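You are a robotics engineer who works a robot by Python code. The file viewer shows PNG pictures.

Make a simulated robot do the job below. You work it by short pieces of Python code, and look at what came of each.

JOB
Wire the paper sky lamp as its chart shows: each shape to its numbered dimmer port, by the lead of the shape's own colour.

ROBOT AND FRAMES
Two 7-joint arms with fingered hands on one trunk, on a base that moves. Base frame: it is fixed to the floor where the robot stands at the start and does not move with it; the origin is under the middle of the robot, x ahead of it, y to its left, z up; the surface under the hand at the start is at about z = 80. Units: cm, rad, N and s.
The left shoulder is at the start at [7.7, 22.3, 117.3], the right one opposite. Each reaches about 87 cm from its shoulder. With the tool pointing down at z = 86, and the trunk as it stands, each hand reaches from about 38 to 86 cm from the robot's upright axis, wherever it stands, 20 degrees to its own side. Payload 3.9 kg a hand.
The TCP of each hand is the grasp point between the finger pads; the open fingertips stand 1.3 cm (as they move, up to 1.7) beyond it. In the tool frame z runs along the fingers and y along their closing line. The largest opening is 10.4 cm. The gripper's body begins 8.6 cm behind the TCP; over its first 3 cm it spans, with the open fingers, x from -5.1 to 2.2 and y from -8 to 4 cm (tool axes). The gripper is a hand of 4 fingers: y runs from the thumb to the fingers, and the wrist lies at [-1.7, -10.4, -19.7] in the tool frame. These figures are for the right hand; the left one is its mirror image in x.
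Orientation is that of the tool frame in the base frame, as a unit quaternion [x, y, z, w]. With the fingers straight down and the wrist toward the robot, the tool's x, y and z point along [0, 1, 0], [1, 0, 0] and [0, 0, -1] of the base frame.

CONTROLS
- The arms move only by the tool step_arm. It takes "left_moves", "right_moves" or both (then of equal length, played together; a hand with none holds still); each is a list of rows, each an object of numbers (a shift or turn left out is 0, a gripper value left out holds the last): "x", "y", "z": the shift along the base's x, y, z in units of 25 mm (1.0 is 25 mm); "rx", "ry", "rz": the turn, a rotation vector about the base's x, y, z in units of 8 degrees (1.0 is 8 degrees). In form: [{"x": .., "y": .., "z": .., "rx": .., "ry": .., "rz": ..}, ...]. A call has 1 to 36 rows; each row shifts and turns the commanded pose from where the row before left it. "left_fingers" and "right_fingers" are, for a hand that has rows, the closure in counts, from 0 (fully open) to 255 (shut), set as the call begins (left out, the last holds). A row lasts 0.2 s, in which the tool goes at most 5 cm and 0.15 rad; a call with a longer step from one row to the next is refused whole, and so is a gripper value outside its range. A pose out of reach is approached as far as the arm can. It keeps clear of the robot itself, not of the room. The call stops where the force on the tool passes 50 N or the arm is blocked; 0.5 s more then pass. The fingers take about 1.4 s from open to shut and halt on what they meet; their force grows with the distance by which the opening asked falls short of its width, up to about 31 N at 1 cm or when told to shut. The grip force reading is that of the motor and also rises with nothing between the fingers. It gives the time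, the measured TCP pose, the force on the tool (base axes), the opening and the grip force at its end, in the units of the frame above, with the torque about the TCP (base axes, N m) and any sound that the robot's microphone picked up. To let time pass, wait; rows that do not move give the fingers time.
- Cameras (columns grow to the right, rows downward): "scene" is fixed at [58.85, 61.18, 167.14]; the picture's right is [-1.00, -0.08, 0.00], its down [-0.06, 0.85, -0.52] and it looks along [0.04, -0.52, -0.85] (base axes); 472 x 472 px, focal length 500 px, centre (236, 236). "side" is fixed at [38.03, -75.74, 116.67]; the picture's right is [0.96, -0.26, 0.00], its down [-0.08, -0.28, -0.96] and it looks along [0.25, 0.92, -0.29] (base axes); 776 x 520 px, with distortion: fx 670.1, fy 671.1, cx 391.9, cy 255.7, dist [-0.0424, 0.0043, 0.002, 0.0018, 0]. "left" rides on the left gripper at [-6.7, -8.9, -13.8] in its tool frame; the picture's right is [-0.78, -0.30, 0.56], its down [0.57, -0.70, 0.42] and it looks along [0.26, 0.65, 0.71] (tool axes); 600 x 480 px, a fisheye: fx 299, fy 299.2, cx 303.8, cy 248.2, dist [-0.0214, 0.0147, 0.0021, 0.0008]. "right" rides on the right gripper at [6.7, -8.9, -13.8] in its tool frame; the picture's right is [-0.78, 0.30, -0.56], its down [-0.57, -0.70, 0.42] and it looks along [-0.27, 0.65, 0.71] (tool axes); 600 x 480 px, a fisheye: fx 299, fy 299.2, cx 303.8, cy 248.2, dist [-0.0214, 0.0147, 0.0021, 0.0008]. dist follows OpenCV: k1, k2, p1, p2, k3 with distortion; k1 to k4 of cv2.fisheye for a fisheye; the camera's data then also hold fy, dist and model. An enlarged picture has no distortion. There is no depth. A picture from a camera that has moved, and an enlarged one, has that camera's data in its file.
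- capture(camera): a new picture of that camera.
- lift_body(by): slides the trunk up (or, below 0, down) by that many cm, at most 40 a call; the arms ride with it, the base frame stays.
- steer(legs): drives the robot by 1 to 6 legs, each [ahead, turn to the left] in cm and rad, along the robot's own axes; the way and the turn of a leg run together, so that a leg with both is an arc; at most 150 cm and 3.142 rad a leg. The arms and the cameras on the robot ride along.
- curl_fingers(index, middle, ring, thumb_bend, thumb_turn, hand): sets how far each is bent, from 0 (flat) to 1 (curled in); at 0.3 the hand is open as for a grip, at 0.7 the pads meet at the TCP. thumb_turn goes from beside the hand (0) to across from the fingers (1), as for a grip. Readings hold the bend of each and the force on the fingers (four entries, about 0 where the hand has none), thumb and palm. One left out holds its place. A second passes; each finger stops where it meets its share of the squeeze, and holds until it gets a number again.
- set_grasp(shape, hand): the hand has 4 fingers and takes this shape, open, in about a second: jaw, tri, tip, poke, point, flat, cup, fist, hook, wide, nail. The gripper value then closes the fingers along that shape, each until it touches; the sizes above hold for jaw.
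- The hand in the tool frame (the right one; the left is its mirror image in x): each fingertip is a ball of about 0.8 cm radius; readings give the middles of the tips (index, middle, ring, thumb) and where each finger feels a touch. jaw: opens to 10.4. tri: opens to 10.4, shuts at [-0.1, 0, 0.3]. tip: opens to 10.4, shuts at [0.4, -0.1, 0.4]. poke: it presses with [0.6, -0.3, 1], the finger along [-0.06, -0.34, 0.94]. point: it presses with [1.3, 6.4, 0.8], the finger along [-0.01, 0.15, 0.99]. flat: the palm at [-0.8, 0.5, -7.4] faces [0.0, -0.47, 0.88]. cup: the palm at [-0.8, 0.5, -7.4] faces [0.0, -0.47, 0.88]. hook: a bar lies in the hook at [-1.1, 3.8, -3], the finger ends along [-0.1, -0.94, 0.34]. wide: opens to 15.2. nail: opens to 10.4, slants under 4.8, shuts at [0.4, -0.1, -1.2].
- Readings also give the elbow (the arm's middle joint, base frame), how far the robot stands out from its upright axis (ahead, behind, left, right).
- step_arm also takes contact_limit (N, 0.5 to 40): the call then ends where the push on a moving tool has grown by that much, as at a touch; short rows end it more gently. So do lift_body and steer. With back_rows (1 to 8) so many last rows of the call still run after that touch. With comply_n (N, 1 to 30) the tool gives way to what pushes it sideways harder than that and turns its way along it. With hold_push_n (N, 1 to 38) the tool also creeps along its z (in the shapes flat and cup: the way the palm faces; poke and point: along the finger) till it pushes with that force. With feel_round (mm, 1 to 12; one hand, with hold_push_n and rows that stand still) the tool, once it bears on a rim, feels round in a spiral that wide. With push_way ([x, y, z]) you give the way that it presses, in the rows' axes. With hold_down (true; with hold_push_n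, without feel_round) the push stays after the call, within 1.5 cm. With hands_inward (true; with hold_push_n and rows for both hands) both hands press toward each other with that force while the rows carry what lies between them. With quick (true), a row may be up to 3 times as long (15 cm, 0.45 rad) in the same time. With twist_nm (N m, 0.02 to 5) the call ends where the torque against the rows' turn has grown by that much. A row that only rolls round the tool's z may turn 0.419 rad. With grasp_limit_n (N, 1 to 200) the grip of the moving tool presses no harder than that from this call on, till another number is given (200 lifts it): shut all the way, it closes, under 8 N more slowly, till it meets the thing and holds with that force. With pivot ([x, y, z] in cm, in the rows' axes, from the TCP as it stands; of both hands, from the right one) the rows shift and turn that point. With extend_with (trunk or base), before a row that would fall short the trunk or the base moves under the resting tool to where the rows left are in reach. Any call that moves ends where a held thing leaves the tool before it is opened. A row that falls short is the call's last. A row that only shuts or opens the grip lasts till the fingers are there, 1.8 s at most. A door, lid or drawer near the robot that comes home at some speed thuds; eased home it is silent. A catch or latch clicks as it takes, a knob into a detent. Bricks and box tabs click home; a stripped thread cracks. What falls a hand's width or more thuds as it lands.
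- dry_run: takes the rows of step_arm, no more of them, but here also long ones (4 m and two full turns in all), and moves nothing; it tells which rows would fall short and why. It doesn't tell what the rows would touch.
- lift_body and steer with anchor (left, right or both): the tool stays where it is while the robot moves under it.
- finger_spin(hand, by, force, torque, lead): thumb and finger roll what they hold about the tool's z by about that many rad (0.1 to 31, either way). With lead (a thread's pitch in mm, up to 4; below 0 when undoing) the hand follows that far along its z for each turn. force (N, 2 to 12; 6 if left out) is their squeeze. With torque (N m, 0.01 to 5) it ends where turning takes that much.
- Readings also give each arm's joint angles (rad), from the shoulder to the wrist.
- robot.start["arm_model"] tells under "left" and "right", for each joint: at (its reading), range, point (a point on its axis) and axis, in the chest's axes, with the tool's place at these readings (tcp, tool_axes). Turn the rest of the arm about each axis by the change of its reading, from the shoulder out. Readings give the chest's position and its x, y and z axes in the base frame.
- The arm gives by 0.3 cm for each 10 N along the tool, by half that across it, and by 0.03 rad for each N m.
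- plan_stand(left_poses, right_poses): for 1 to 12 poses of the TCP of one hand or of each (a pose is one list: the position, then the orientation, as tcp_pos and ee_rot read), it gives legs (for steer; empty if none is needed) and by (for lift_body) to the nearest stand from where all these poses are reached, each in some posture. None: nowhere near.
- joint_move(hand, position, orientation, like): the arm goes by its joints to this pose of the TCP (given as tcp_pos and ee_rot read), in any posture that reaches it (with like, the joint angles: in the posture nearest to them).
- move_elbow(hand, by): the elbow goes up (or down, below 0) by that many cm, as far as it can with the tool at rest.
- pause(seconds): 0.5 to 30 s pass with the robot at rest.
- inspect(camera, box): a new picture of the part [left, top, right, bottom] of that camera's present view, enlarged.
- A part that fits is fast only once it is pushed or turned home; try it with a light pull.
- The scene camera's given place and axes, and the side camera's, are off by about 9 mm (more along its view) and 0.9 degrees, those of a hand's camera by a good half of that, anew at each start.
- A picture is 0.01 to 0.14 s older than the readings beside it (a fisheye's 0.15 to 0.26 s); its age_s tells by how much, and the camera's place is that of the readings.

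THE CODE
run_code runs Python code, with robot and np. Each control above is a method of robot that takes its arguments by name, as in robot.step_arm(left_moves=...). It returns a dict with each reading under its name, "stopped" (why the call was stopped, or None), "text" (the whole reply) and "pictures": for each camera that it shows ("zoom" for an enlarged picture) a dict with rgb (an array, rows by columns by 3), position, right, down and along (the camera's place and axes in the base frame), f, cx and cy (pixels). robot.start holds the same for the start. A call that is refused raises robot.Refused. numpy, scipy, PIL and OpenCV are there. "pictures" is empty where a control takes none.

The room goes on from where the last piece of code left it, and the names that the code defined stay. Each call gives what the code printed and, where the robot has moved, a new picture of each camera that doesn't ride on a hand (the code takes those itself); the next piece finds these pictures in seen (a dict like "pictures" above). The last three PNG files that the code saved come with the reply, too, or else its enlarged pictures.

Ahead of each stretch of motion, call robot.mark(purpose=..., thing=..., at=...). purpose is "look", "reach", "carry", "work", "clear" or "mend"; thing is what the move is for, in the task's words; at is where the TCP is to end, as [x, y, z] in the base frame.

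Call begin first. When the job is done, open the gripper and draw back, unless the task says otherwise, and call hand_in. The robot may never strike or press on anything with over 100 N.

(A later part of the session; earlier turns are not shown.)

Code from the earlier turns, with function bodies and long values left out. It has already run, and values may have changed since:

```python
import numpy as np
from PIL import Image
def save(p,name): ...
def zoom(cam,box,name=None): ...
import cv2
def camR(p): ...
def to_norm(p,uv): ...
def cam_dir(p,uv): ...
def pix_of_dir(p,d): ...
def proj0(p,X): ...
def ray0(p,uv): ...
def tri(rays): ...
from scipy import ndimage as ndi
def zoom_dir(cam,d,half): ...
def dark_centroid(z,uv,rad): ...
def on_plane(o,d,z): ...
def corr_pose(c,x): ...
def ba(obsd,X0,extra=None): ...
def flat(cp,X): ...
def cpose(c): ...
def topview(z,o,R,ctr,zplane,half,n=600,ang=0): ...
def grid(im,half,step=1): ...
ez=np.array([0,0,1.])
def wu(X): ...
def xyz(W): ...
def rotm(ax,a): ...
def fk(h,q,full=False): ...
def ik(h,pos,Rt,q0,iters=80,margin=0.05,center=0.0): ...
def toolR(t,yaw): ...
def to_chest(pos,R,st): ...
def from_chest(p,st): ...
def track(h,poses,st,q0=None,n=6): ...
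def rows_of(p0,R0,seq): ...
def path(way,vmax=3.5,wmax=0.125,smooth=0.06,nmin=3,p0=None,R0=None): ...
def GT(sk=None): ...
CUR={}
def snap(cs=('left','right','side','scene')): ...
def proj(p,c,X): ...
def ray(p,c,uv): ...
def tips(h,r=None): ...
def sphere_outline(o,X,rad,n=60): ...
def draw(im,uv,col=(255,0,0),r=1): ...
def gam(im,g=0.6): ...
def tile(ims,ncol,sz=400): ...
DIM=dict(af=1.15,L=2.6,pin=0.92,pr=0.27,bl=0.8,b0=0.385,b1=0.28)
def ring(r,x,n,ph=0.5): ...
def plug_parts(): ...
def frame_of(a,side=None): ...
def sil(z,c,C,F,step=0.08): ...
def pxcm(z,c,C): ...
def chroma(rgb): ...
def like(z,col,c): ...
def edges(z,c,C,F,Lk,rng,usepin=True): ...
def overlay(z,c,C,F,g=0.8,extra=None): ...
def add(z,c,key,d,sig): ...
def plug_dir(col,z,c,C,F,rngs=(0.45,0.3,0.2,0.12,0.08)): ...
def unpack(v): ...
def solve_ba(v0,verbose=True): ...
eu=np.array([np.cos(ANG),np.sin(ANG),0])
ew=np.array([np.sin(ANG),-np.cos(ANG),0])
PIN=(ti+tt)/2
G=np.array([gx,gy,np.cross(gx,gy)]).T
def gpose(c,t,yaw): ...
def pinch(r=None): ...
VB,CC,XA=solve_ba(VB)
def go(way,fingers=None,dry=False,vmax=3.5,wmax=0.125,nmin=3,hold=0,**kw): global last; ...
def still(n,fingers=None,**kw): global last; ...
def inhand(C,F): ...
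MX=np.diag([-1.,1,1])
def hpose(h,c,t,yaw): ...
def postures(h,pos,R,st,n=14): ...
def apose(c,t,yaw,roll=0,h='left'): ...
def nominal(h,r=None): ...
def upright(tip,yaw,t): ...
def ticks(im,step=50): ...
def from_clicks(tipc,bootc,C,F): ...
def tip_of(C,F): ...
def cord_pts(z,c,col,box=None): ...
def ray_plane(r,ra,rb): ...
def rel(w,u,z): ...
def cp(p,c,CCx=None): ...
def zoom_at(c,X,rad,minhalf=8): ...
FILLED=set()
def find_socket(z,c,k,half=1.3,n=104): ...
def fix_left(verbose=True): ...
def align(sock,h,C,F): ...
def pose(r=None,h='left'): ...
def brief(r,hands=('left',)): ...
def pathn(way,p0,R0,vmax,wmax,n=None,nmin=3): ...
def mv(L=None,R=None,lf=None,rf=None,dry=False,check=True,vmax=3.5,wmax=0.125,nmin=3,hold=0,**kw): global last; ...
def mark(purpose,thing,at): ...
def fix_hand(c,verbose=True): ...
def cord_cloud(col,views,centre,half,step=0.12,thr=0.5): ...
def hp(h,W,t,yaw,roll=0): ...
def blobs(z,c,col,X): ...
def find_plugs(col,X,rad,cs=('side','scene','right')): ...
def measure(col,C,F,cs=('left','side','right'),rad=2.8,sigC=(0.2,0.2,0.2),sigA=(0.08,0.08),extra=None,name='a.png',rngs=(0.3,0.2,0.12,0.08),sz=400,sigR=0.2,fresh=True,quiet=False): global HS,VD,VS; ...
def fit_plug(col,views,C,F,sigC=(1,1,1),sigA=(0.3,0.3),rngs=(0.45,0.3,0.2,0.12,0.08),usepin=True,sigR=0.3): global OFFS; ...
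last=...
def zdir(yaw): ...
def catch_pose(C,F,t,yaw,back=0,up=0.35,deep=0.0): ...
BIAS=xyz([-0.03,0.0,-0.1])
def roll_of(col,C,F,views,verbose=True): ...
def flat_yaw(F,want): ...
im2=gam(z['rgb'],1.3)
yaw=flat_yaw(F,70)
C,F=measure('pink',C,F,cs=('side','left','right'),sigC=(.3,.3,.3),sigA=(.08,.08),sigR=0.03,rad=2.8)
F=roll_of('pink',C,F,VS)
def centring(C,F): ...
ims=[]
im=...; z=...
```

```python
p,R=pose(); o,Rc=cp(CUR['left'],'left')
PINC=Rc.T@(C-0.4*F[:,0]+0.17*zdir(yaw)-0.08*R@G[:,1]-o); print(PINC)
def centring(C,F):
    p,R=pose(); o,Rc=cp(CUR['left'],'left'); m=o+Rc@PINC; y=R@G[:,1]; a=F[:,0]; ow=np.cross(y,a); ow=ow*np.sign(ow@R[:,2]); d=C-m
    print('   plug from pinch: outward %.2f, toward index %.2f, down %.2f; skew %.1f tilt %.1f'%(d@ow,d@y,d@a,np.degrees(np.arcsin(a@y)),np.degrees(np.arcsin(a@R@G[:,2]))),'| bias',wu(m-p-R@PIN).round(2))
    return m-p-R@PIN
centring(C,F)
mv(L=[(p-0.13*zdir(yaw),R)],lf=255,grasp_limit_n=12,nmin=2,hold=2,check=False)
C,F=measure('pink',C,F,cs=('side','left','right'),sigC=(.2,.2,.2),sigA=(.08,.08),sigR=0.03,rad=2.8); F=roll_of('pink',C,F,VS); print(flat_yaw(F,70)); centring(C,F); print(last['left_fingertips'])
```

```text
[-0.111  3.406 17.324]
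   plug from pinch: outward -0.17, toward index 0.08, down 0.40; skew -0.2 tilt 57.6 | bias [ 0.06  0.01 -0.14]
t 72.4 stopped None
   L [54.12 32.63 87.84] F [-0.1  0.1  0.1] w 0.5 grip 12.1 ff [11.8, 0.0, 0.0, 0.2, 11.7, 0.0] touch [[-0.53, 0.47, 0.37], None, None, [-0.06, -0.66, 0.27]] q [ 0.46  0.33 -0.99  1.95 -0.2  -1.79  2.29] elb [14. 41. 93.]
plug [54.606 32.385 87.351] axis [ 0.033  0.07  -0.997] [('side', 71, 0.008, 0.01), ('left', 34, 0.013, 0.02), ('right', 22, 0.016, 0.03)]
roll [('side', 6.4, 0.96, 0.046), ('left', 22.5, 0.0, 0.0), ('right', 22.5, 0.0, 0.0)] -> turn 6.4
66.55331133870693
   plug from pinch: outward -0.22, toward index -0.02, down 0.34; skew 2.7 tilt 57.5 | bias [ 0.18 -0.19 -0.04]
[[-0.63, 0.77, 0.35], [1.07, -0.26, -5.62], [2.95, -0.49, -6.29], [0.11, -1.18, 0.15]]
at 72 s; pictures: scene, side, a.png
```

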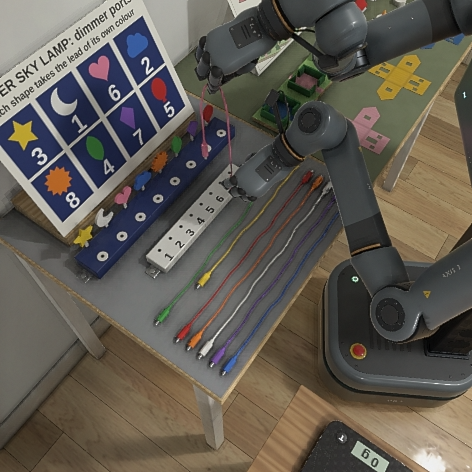

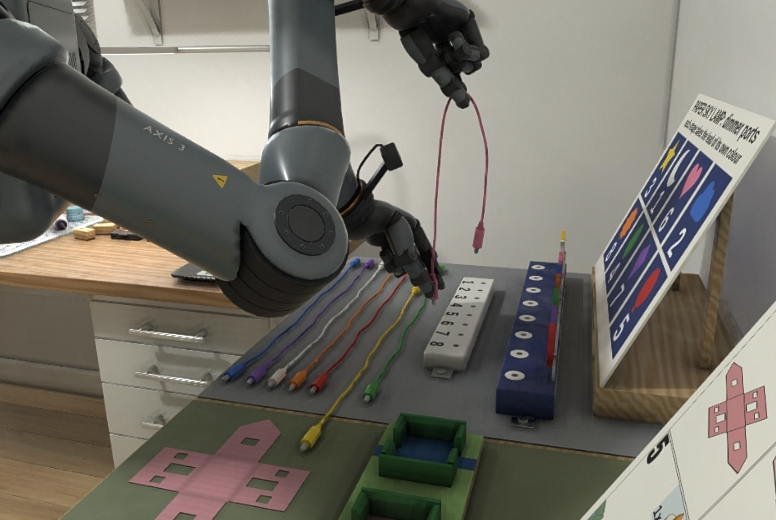

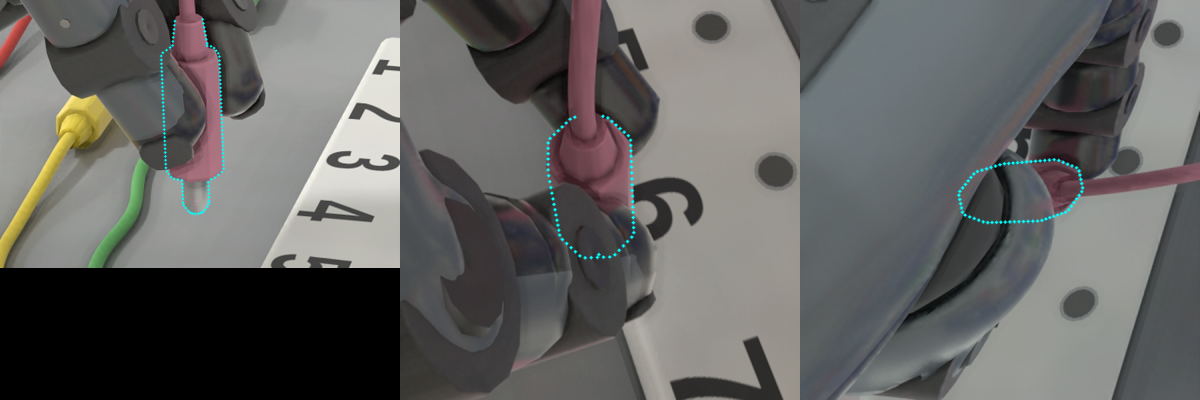

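```python
def inhand(C,F):
    p,R=pose(); return R.T@(C-p),R.T@F
def align(sock,h,C,F,dyaw=0):
    p,R=pose(); a=F[:,0]; ax=np.cross(a,-ez); Q=rotm(ez,np.radians(dyaw))@rotm(ax,np.arctan2(np.linalg.norm(ax),-a[2]))
    return XA[sock]+[0,0,h]+Q@(p-tip_of(C,F)),Q@R
Ct,Ft=inhand(C,F)
a=align('D6',0.5,C,F); pr,Rr=pose(None,'right'); d=XA['D6']+[0,0,0.5]-tip_of(C,F)
mark('carry','pink plug to dimmer port 6',a[0])
mv(L=[(a[0]+[0,0,1.2],a[1]),a],R=[(pr+d+[0,0,0.7],Rr),(pr+d-[0,0,1.0],Rr)],vmax=1.5,hold=2)
def look(col,sock,**kw):
    global C,F,Ct,Ft
    p,R=pose(); C,F=measure(col,p+R@Ct,R@Ft,cs=('side','left','right'),sigR=0.03,extra=XA[sock],**kw); Ct,Ft=inhand(C,F)
    centring(C,F); print('   tip - socket',wu(tip_of(C,F)-XA[sock]).round(2))
look('pink','D6')
```

```text
t 74.3 stopped None
   L [58.12 34.31 85.4 ] F [ 0.   0.4 -0.2] w 0.45 grip 12.1 ff [12.4, 0.1, 0.1, 0.0, 12.5, 0.1] touch [[-0.61, 0.41, 0.32], None, None, [-0.07, -0.71, 0.28]] q [ 0.52  0.29 -0.92  1.78 -0.1  -1.68  2.27] elb [16. 40. 94.]
   R [ 61.81  34.08 107.92] F [ 0.6 -0.2  0.1] w 0.0 grip 4.0 ff [0.0, 0.0, 0.1, 0.1, 0.1, 0.0] touch None q [ 0.83  0.26 -0.58  1.94  0.16 -1.68  0.14] elb [ 48.  -0. 100.]
plug [58.651 34.092 84.879] axis [-0.001  0.003 -1.   ] [('side', 69, 0.005, 0.0), ('left', 35, 0.003, 0.01), ('right', 0, None, 0.0)]
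   plug from pinch: outward -0.17, toward index 0.00, down 0.33; skew 2.7 tilt 57.4 | bias [ 0.19 -0.15 -0.07]
   tip - socket [0.04 0.12 0.46]
at 75 s; pictures: scene, side, a.png
```

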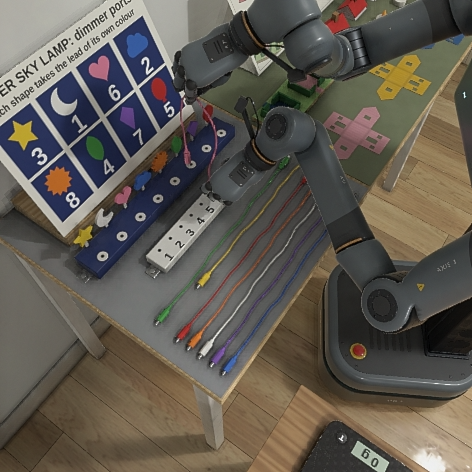

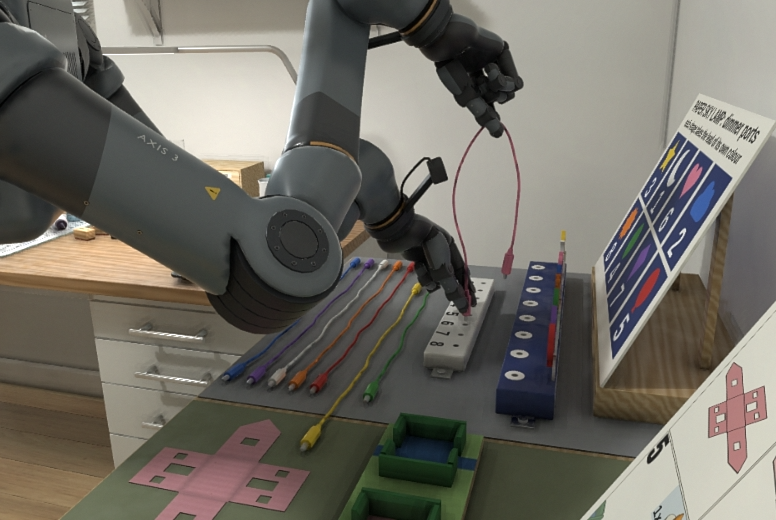

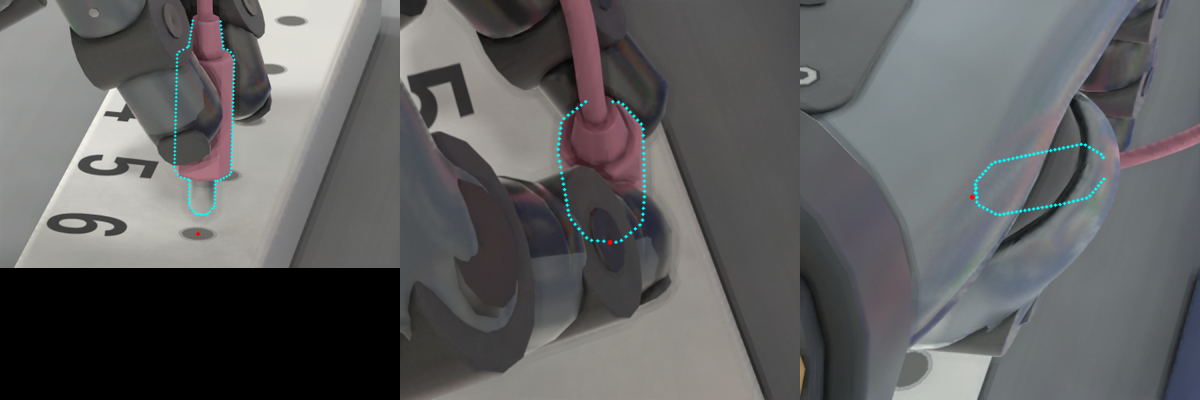

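```python
mark('work','pink plug into dimmer port 6',align('D6',-0.92,C,F)[0])
a1=align('D6',0.2,C,F); a2=align('D6',-1.05,C,F); p,R=pose()
seq=[a1]+[(a1[0]+(a2[0]-a1[0])*s,a1[1]) for s in np.linspace(0,1,9)[1:]]
last=robot.step_arm(left_moves=rows_of(p,R,seq)+[dict(x=0.0)]*2,contact_limit=3.0); brief(last)
look('pink','D6')
save(zoom_at('side',XA['D6']+[0,0,1.2],2.5),'b.png')
```

```text
t 77.2 stopped stopped in row 7 (left hand): the force on the tool changed by as much as was asked; the commanded pose now lies on the row's line, as far along as the tool got
   L [58.12 34.29 84.75] F [-0.5  0.6 -0.8] w 0.45 grip 12.1 ff [12.5, 0.1, 0.0, 0.1, 12.4, 0.0] touch [[-0.63, 0.4, 0.41], None, None, [-0.27, -0.72, 0.39]] q [ 0.51  0.29 -0.93  1.76 -0.1  -1.66  2.28] elb [16. 40. 93.]
plug [58.624 34.014 84.156] axis [-0.015  0.032 -0.999] [('side', 77, 0.006, 0.01), ('left', 33, 0.003, 0.01), ('right', 0, None, 0.0)]
   plug from pinch: outward -0.17, toward index 0.02, down 0.33; skew 4.0 tilt 56.0 | bias [ 0.16 -0.23 -0.15]
   tip - socket [-0.02  0.1  -0.26]
at 77 s; pictures: scene, side, a.png, b.png
```

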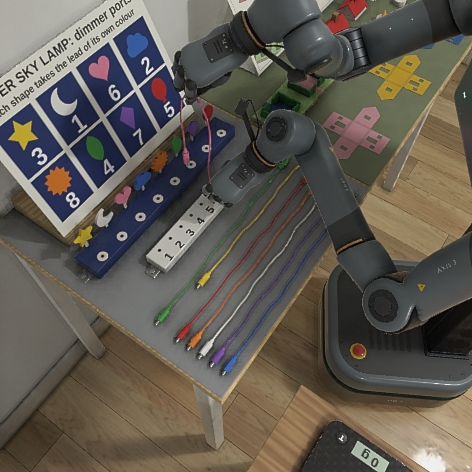

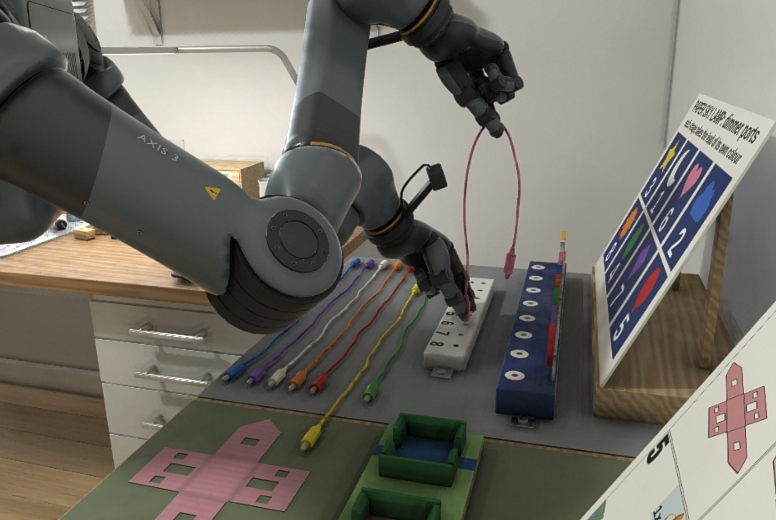

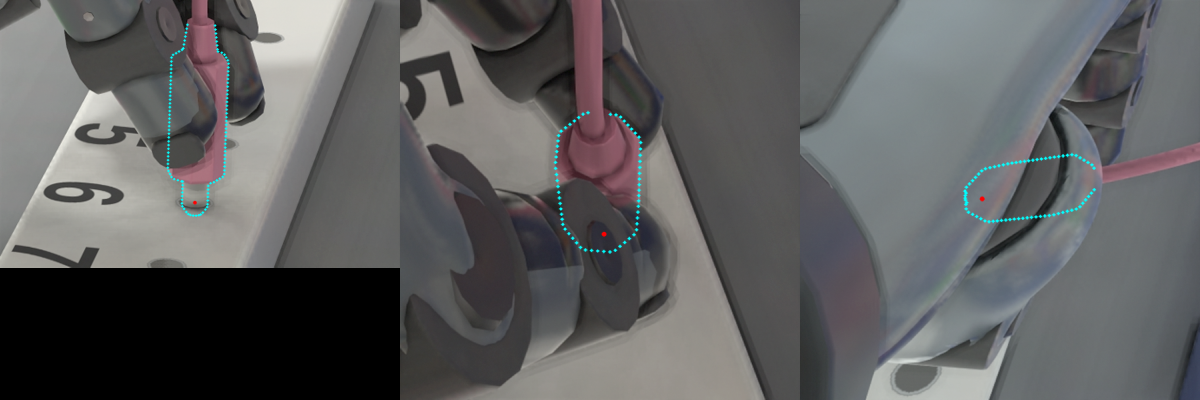

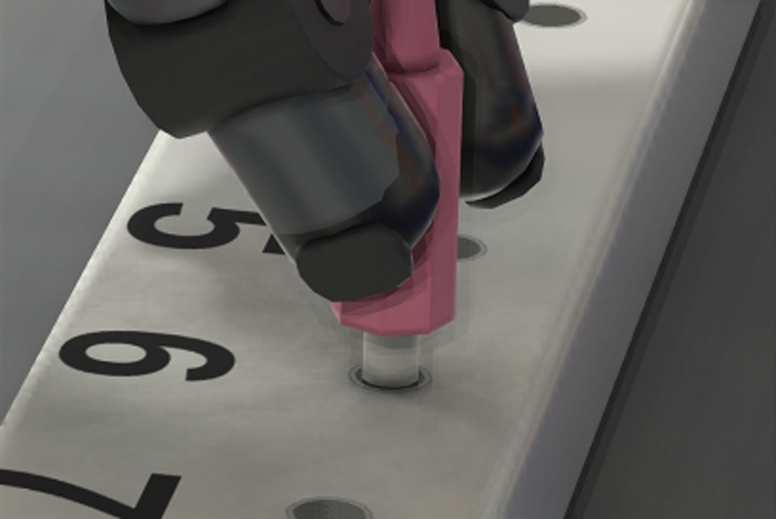

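```python
p,R=pose()
seq=[(p-[0,0,d],R) for d in np.linspace(0,1.1,8)[1:]]
last=robot.step_arm(left_moves=rows_of(p,R,seq)+[dict(x=0.0)]*2,contact_limit=13.0); brief(last)
look('pink','D6')
save(zoom_at('side',XA['D6']+[0,0,1.2],2.5),'b.png')
```

```text
t 79.2 stopped None
   L [58.21 34.15 84.23] F [ 0.4  0.5 10.5] w 0.46 grip 12.1 ff [14.4, 0.1, 0.0, 0.0, 13.7, 0.0] touch [[-0.62, 0.4, 0.34], None, None, [-0.28, -0.72, 0.24]] q [ 0.5   0.28 -0.94  1.75 -0.12 -1.64  2.29] elb [15. 40. 93.]
plug [58.714 33.938 83.862] axis [-0.05   0.037 -0.998] [('side', 64, 0.007, 0.0), ('left', 36, 0.003, 0.01), ('right', 4, 0.01, 0.01)]
   plug from pinch: outward -0.14, toward index 0.01, down 0.21; skew 3.4 tilt 53.5 | bias [ 0.13 -0.15 -0.05]
   tip - socket [-0.    0.04 -0.55]
at 79 s; pictures: scene, side, a.png, b.png
```

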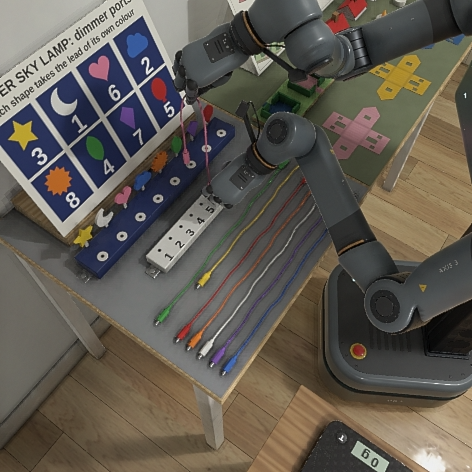

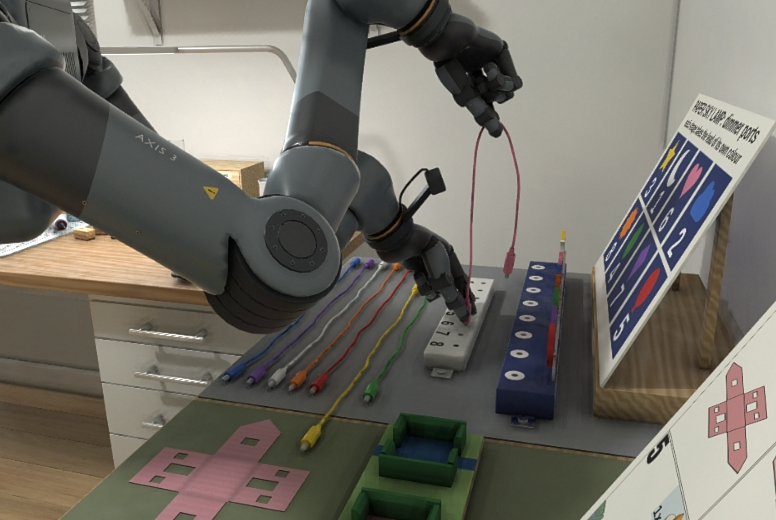

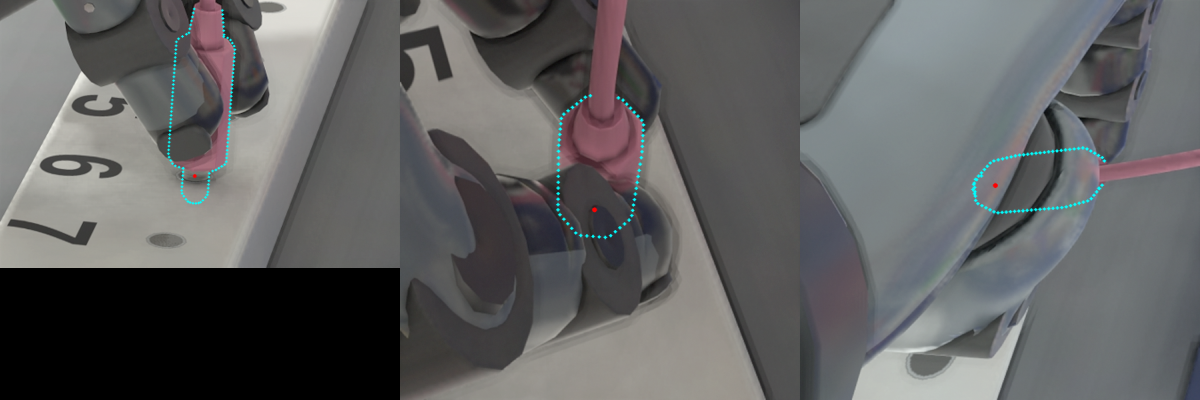

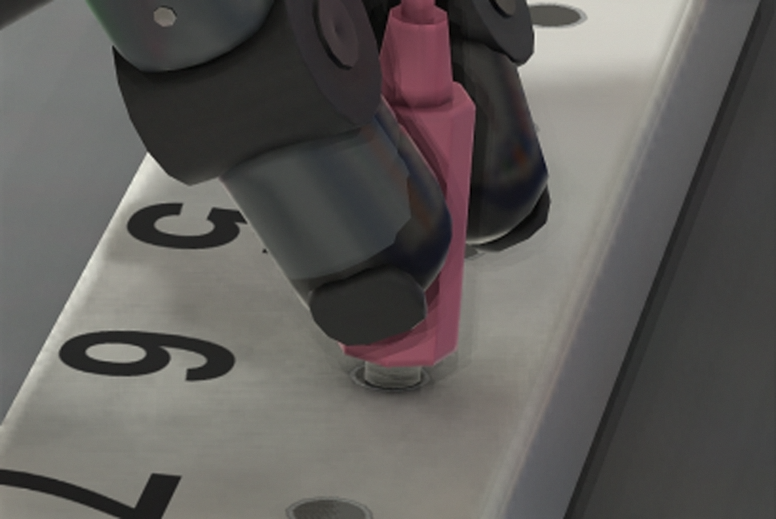

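```python
p,R=pose()
seq=[(p+xyz([-0.14,0.06,0])*min(1,d/0.3)-[0,0,d],R) for d in np.linspace(0,0.9,7)[1:]]
last=robot.step_arm(left_moves=rows_of(p,R,seq)+[dict(x=0.0)]*2,contact_limit=10.0,left_fingers=255,grasp_limit_n=18); brief(last)
look('pink','D6')
save(zoom_at('side',XA['D6']+[0,0,1.2],2.5),'b.png')
```

```text
t 81.0 stopped None
   L [58.09 34.13 83.76] F [ 2.9  1.4 17.9] w 0.42 grip 18.2 ff [20.8, 0.1, 0.1, 0.1, 18.2, 0.0] touch [[-0.62, 0.38, 0.39], None, None, [-0.02, -0.71, 0.31]] q [ 0.49  0.29 -0.94  1.75 -0.13 -1.62  2.29] elb [15. 40. 93.]
   > heard: snap
plug [58.585 33.975 83.462] axis [ 0.006  0.015 -1.   ] [('side', 59, 0.009, 0.01), ('left', 36, 0.003, 0.01), ('right', 10, 0.006, 0.02)]
   plug from pinch: outward -0.18, toward index 0.00, down 0.15; skew 3.0 tilt 56.6 | bias [ 0.15 -0.1  -0.03]
   tip - socket [-0.01  0.03 -0.96]
at 81 s; pictures: scene, side, a.png, b.png
```

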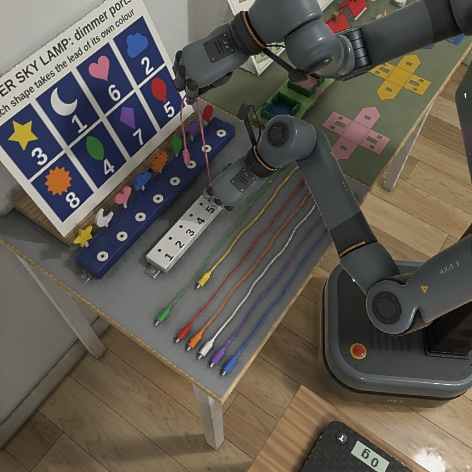

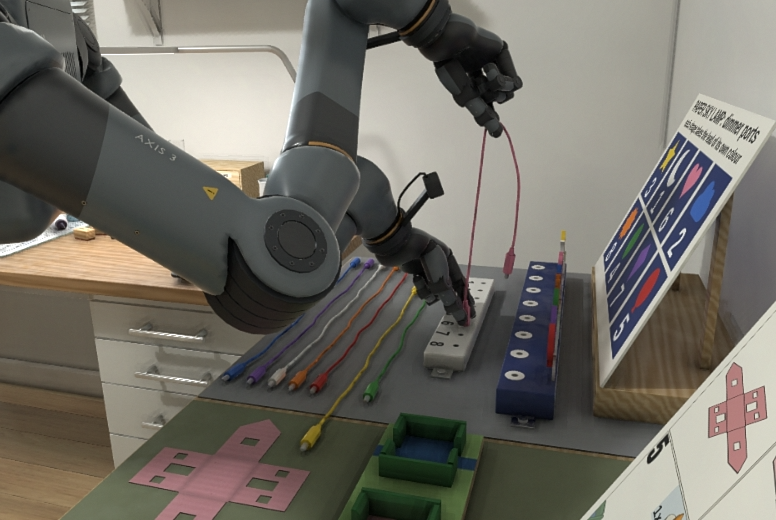

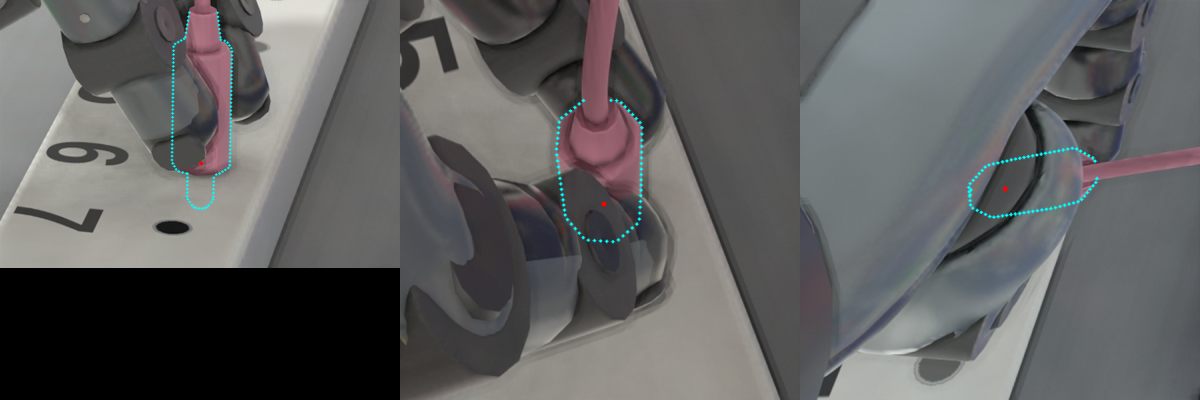

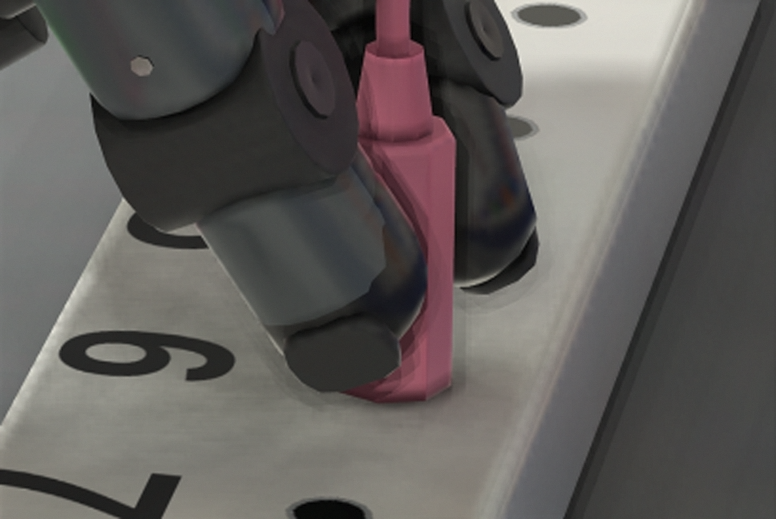

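```python
FILLED.add('D6')
p,R=pose()
seq=[(p+xyz([0.1,0,0])*d/1.25+[0,0,d],R) for d in (0.4,0.8,1.1,1.25)]
last=robot.step_arm(left_moves=rows_of(p,R,seq)+[dict(x=0.0)]*2); brief(last); print(last['left_wrist_force'])
look('pink','D6')
CAPS=[((0,-1.4,.3),(0,-2,-2),.9),((0,-2,-2),(0,-3.6,-4.6),1.05),((0,-3.6,-4.6),(.3,-5,-8.5),1.5),
      ((-.75,1.2,.4),(-.9,2.5,-1.2),.8),((-.9,2.5,-1.2),(-1.1,3.5,-3.4),.9),((-1.1,3.5,-3.4),(-1.3,2.2,-7.3),1.0),
      ((1.1,0,-2.9),(1.1,2.7,-2.9),.85),((1.1,2.7,-2.9),(1.1,2.2,-7.3),1.0),((3.1,-.3,-3.8),(3.3,2.4,-3.6),.85),((3.3,2.4,-3.6),(3.5,1.8,-7.6),1.0),
      ((-1,1.5,-8),(-.3,-5,-12),1.6),((3.5,1.3,-8),(3.4,-5,-12),1.6),((1.2,1.5,-8),(1.7,-5,-12),1.7),((1.7,-6.5,-14.5),(1.7,-7,-15.2),3.7),((1.7,-8.5,-17.2),(1.7,-10.4,-19.7),4.6),
      ((-7,-9.5,-14.5),(-7,-9.6,-14.6),2.0),((-7,-9.5,-14.5),(-1,-8,-16),.8)]
NAMES=['thumb3','thumb2','thumb1','index3','index2','index1','mid2','mid1','ring2','ring1','palmI','palmR','palmM','flange','wrist','cam','stalk']
def hand_pts(h,p,R,n=6):
    M=np.eye(3) if h=='left' else MX; P=[];r=[];nm=[]
    for (a,b,rad),name in zip(CAPS,NAMES):
        for s in np.linspace(0,1,n): P.append(p+R@M@(np.array(a)*(1-s)+np.array(b)*s)); r.append(rad); nm.append(name)
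    return np.array(P),np.array(r),nm
def gap_hands(Lp,Rp):
    A,ra,na=hand_pts('left',*Lp); B,rb,nb=hand_pts('right',*Rp); D=np.linalg.norm(A[:,None]-B[None],axis=2)-ra[:,None]-rb[None]
    i,j=np.unravel_index(D.argmin(),D.shape); return round(float(D[i,j]),1),na[i],nb[j]
def gap_world(h,p,R,skip=()):
    A,ra,na=hand_pts(h,p,R); W=wu(A); out=[]
    def box(lo,hi,name):
        d=np.linalg.norm(np.maximum(0,np.maximum(np.array(lo)-W,W-np.array(hi))),axis=1)-ra; i=d.argmin(); out.append((round(float(d[i]),2),name,na[i]))
    box((32,-60,70),(110,66.7,80),'table'); box((55.2,24.7,80),(60.2,53.4,82.2),'dimmer'); box((64.9,16.2,80),(70.8,61.8,83),'lamp'); box((69.7,17.5,83),(70.6,61,89.5),'shapes')
    d=((75-W[:,0])*0.911+(W[:,2]-83.9)*0.412)-ra; i=d.argmin(); out.append((round(float(d[i]),2),'chart',na[i]))
    for k in FILLED:
        if k in skip: continue
        S=wu(XA[k]); 
        for top,rr in ((2.6,0.6),(3.4,0.35)):
            dz=np.maximum(0,W[:,2]-(S[2]+top)); dr=np.maximum(0,np.linalg.norm(W[:,:2]-S[:2],axis=1)-rr); d=np.hypot(dz,dr)-ra; i=d.argmin(); out.append((round(float(d[i]),2),k,na[i]))
    return sorted(out)[:3]
print(gap_hands(pose(),pose(None,'right')),gap_world('left',*pose(),skip=('D6',)))
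for tR,yR in ((-28,80),(-10,90),(0,90),(0,100),(10,90)):
    for tL,yL in ((-32,75),(-38,55),(-35,98)):
        print(tR,yR,tL,yL,gap_hands(hp('left',[65.6,46,88],tL,yL),hp('right',[63,46,104.1],tR,yR)))
```

```text
t 82.3 stopped None
   L [58.23 34.22 83.95] F [1.7 0.8 1.4] w 0.34 grip 17.6 ff [17.3, 0.1, 0.0, 0.1, 15.3, 0.0] touch [[-0.5, 0.36, 0.39], None, None, [-0.02, -0.58, 0.26]] q [ 0.5   0.28 -0.93  1.75 -0.12 -1.65  2.28] elb [15. 40. 93.]
[2.4, -0.1, 1.4]
plug [58.572 33.916 83.501] axis [ 0.022  0.017 -1.   ] [('side', 59, 0.005, 0.01), ('left', 36, 0.003, 0.0), ('right', 0, None, 0.0)]
   plug from pinch: outward -0.24, toward index -0.05, down 0.26; skew 3.8 tilt 58.2 | bias [ 0.07 -0.21 -0.07]
   tip - socket [ 0.01 -0.03 -0.92]
(6.8, 'cam', 'thumb3') [(0.81, 'dimmer', 'index3'), (3.01, 'table', 'index3'), (5.07, 'lamp', 'index3')]
-28 80 -32 75 (2.1, 'wrist', 'thumb1')
-28 80 -38 55 (0.3, 'cam', 'thumb1')
-28 80 -35 98 (3.6, 'wrist', 'thumb1')
-10 90 -32 75 (2.1, 'cam', 'thumb1')
-10 90 -38 55 (1.1, 'cam', 'thumb1')
-10 90 -35 98 (3.5, 'cam', 'thumb1')
0 90 -32 75 (2.0, 'cam', 'thumb1')
0 90 -38 55 (1.7, 'cam', 'thumb1')
0 90 -35 98 (3.1, 'cam', 'thumb1')
0 100 -32 75 (1.9, 'cam', 'thumb1')
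0 100 -38 55 (2.0, 'cam', 'thumb2')
0 100 -35 98 (2.8, 'cam', 'thumb1')
10 90 -32 75 (2.0, 'cam', 'thumb1')
10 90 -38 55 (2.1, 'cam', 'thumb2')
10 90 -35 98 (2.8, 'cam', 'thumb1')
at 82 s; pictures: scene, side, a.png
```

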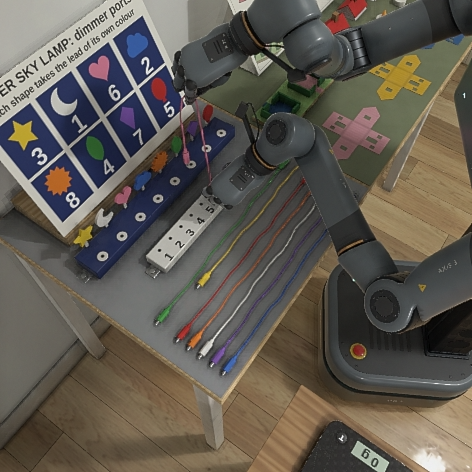

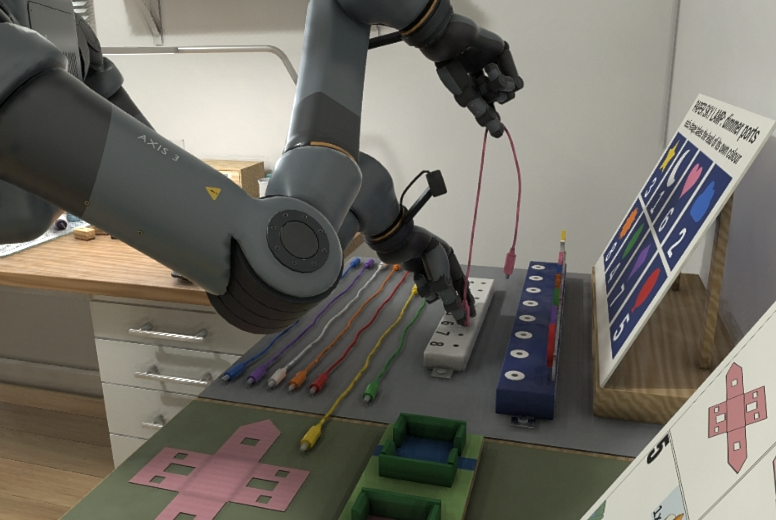

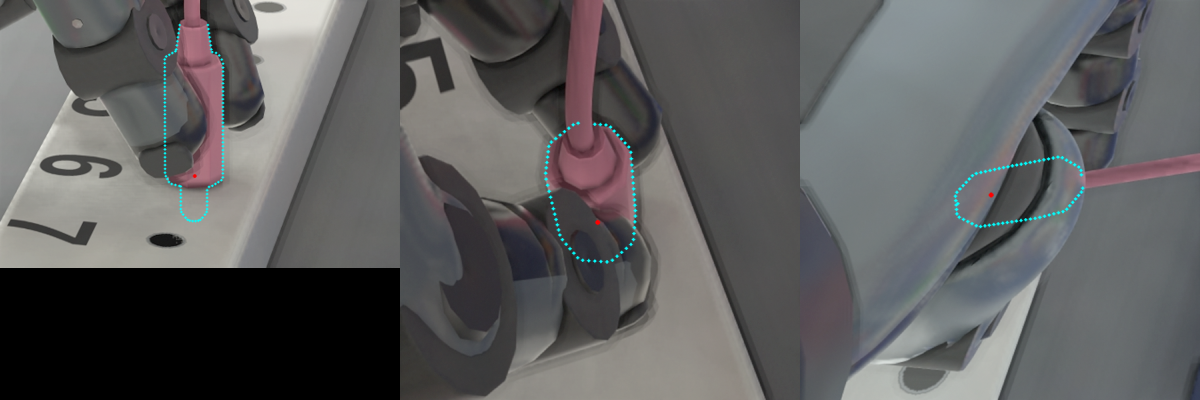

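```python
p,R=pose()
last=robot.step_arm(left_moves=rows_of(p,R,[(p+[0,0,0.2],R),(p+[0,0,0.36],R)])+[dict(x=0.0)]*2); brief(last)
look('pink','D6',name=None)
if last['left_mean force'][2]<-1.5 and (tip_of(C,F)-XA['D6'])[2]<-0.82:
    p,R=pose(); mark('clear','pink plug in dimmer port 6',p)
    mv(L=[(p,R)],lf=205,nmin=1,check=False)
    wl=[(p-2.5*zdir(74)+[0,0,1.5],R),hp('left',[55.5,43,89.5],-33,78),hp('left',[60.5,46.3,88.3],-33,80)]
    wr=[pose(None,'right'),hp('right',[62.3,40,106],-20,87),hp('right',[62.8,45.5,103.6],-12,92)]
    wr[0]=(wr[0][0]+xyz([0,0.5,-0.3]),wr[0][1],2)
    mark('reach','pink lead, second hanging plug',hp('left',[65.5,45.5,87.4],-33,80)[0])
    mv(L=wl,R=wr,lf=195,vmax=2.2,hold=5)
    snap(); fix_hand('left'); fix_hand('right')
    cand=find_plugs('pink',xyz([65,45,87]),6,cs=('side','scene','left','right')); print([(wu(P).round(2),n) for P,n in cand])
    save(CUR['left'],'a.png')
```

```text
t 83.8 stopped None
   L [58.05 34.27 84.13] F [-0.1 -0.9 -0. ] w 0.3 grip 17.4 ff [14.6, 0.0, 0.0, 0.0, 15.8, 0.0] touch [[-0.45, 0.32, 0.36], None, None, [0.02, -0.67, 0.33]] q [ 0.5   0.28 -0.93  1.75 -0.12 -1.66  2.27] elb [15. 40. 93.]
plug [58.571 33.925 83.567] axis [ 0.015  0.027 -1.   ] [('side', 61, 0.005, 0.01), ('left', 33, 0.004, 0.02), ('right', 0, None, 0.0)]
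   plug from pinch: outward -0.28, toward index -0.08, down 0.29; skew 4.4 tilt 57.9 | bias [ 0.3  -0.23 -0.15]
   tip - socket [-0.    0.   -0.85]
at 84 s; pictures: scene, side, 1031_zoom.png, 1032_zoom.png, 1033_zoom.png
```

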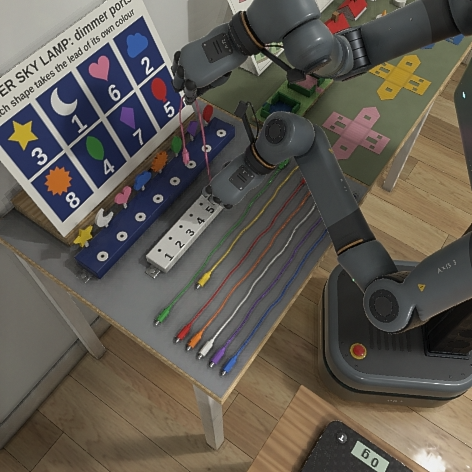

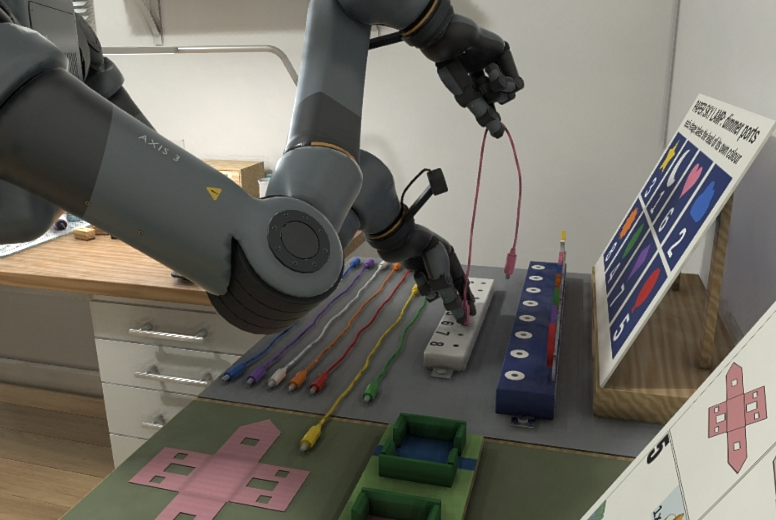

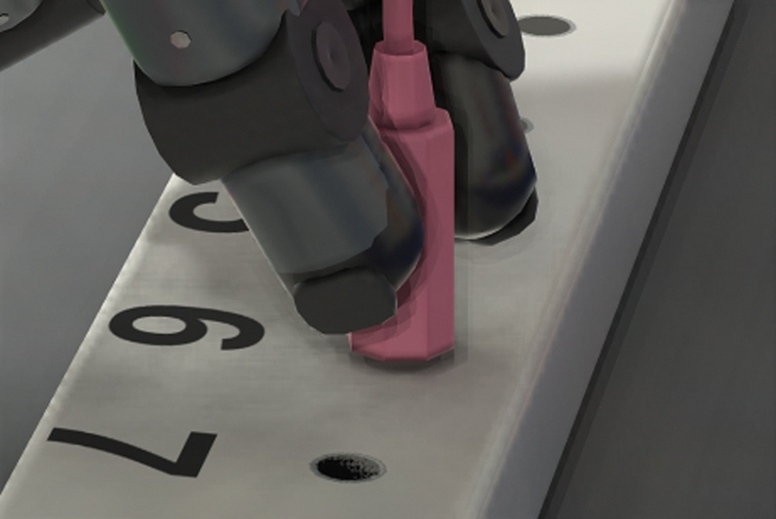

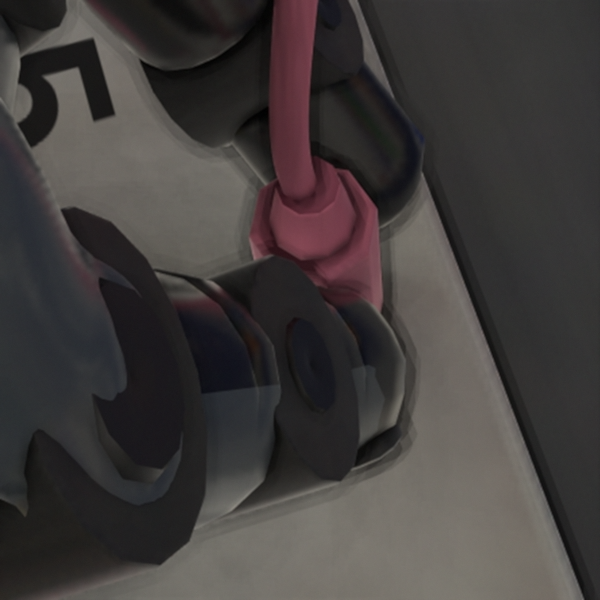

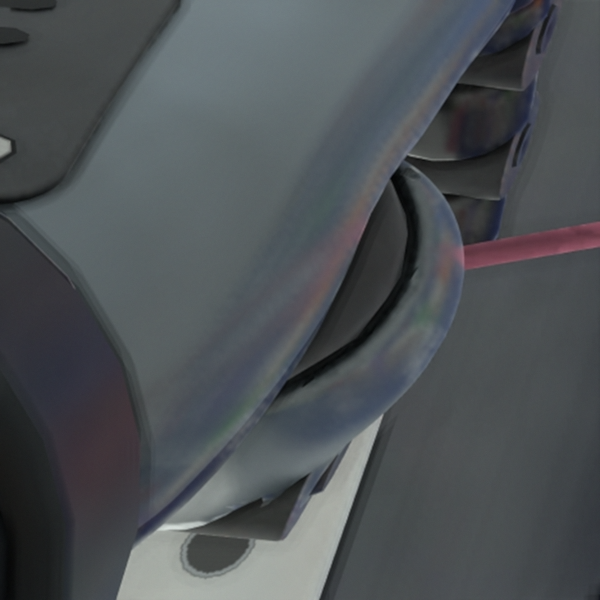

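```python
p,R=pose()
last=robot.step_arm(left_moves=rows_of(p,R,[(p+[0,0,d],R) for d in (0.12,0.24,0.36)])+[dict(x=0.0)]*2,contact_limit=3); brief(last); print(last['left_wrist_force'])
look('pink','D6',name=None)
save(zoom_at('side',XA['D6']+[0,0,1.2],2.5),'a.png')
```

```text
t 86.3 stopped stopped in row 5 (left hand): the force on the tool changed by as much as was asked; the commanded pose now lies on the row's line, as far along as the tool got
   L [58.11 34.24 84.58] F [ 0.3 -0.2  1. ] w 0.33 grip 18.2 ff [20.7, 0.1, 0.0, 0.1, 20.3, 0.1] touch [[-0.46, 0.23, 0.41], None, None, [-0.15, -0.73, 0.34]] q [ 0.5   0.28 -0.92  1.76 -0.12 -1.66  2.27] elb [15. 40. 93.]
   > heard: pop
[0.3, -0.5, 0.7]
plug [58.53  33.946 84.21 ] axis [ 0.026  0.035 -0.999] [('side', 75, 0.005, 0.0), ('left', 35, 0.004, 0.01), ('right', 0, None, 0.0)]
   plug from pinch: outward -0.20, toward index -0.02, down 0.27; skew 4.7 tilt 58.2 | bias [ 0.11 -0.21  0.02]
   tip - socket [-0.02  0.04 -0.21]
at 86 s; pictures: scene, side, a.png
```

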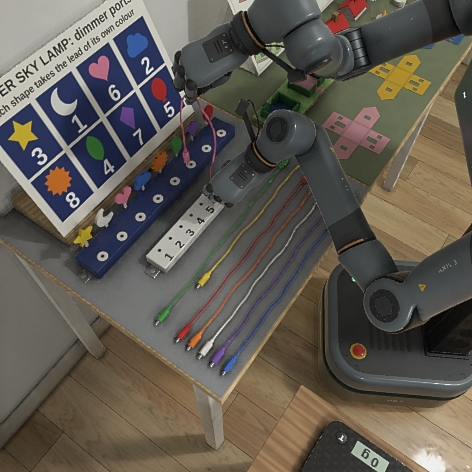

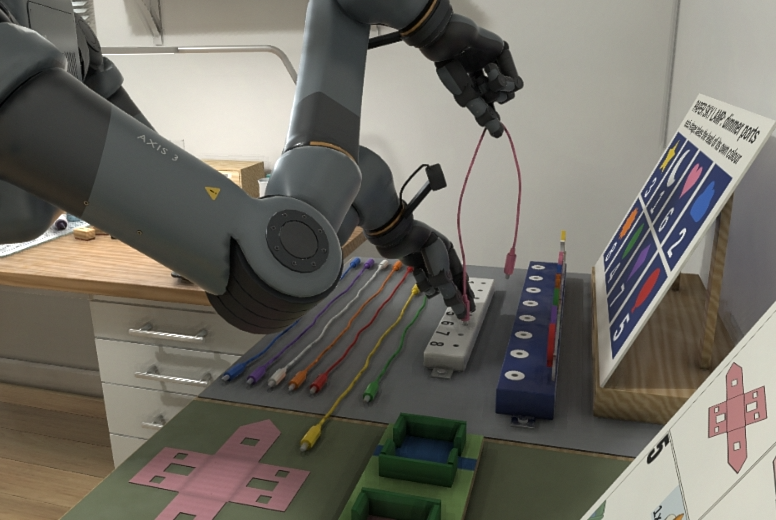

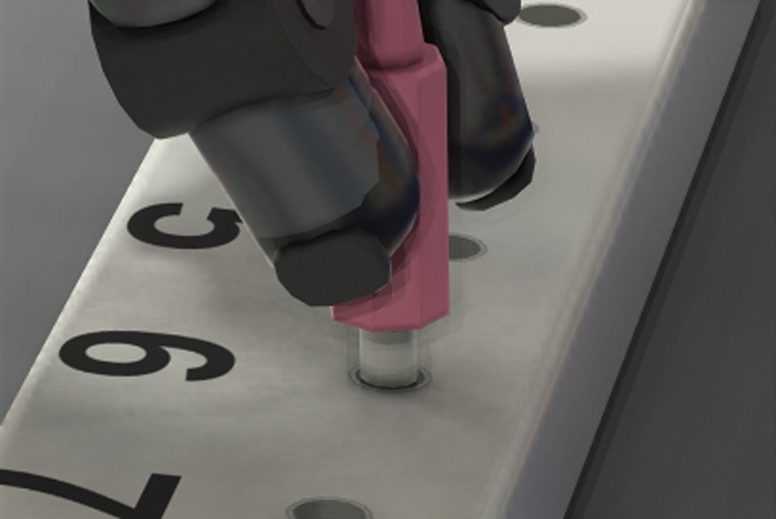

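```python
FILLED.discard('D6')
mark('work','pink plug into dimmer port 6',align('D6',-0.92,C,F)[0])
a0=align('D6',0.35,C,F); a1=align('D6',-0.1,C,F); p,R=pose()
seq=[(p+[0,0,0.35],R),a0,a0,a1]+[(a1[0]-[0,0,d]-0.1*ew*min(1,d/1.2),a1[1]) for d in np.linspace(0,1.5,7)[1:]]
last=robot.step_arm(left_moves=rows_of(p,R,seq)+[dict(x=0.0)]*2,contact_limit=20.0); brief(last); print(last['left_wrist_force'])
look('pink','D6',name=None)
save(zoom_at('side',XA['D6']+[0,0,1.2],2.5),'a.png')
```

```text
t 88.8 stopped None
   L [58.11 34.28 83.74] F [0.9 1.3 9.2] w 0.37 grip 17.9 ff [22.2, 0.0, 0.0, 0.1, 20.9, 0.0] touch [[-0.53, 0.37, 0.43], None, None, [-0.15, -0.73, 0.24]] q [ 0.49  0.26 -0.9   1.74 -0.09 -1.65  2.25] elb [15. 40. 93.]
   > heard: snap
[0.9, 0.3, 8.9]
plug [58.621 33.99  83.465] axis [-0.012  0.004 -1.   ] [('side', 58, 0.005, 0.0), ('left', 35, 0.002, 0.0), ('right', 0, None, 0.0)]
   plug from pinch: outward -0.17, toward index -0.04, down 0.18; skew 4.7 tilt 57.1 | bias [ 0.18 -0.18  0.03]
   tip - socket [-0.01  0.02 -0.96]
at 89 s; pictures: scene, side, a.png
```

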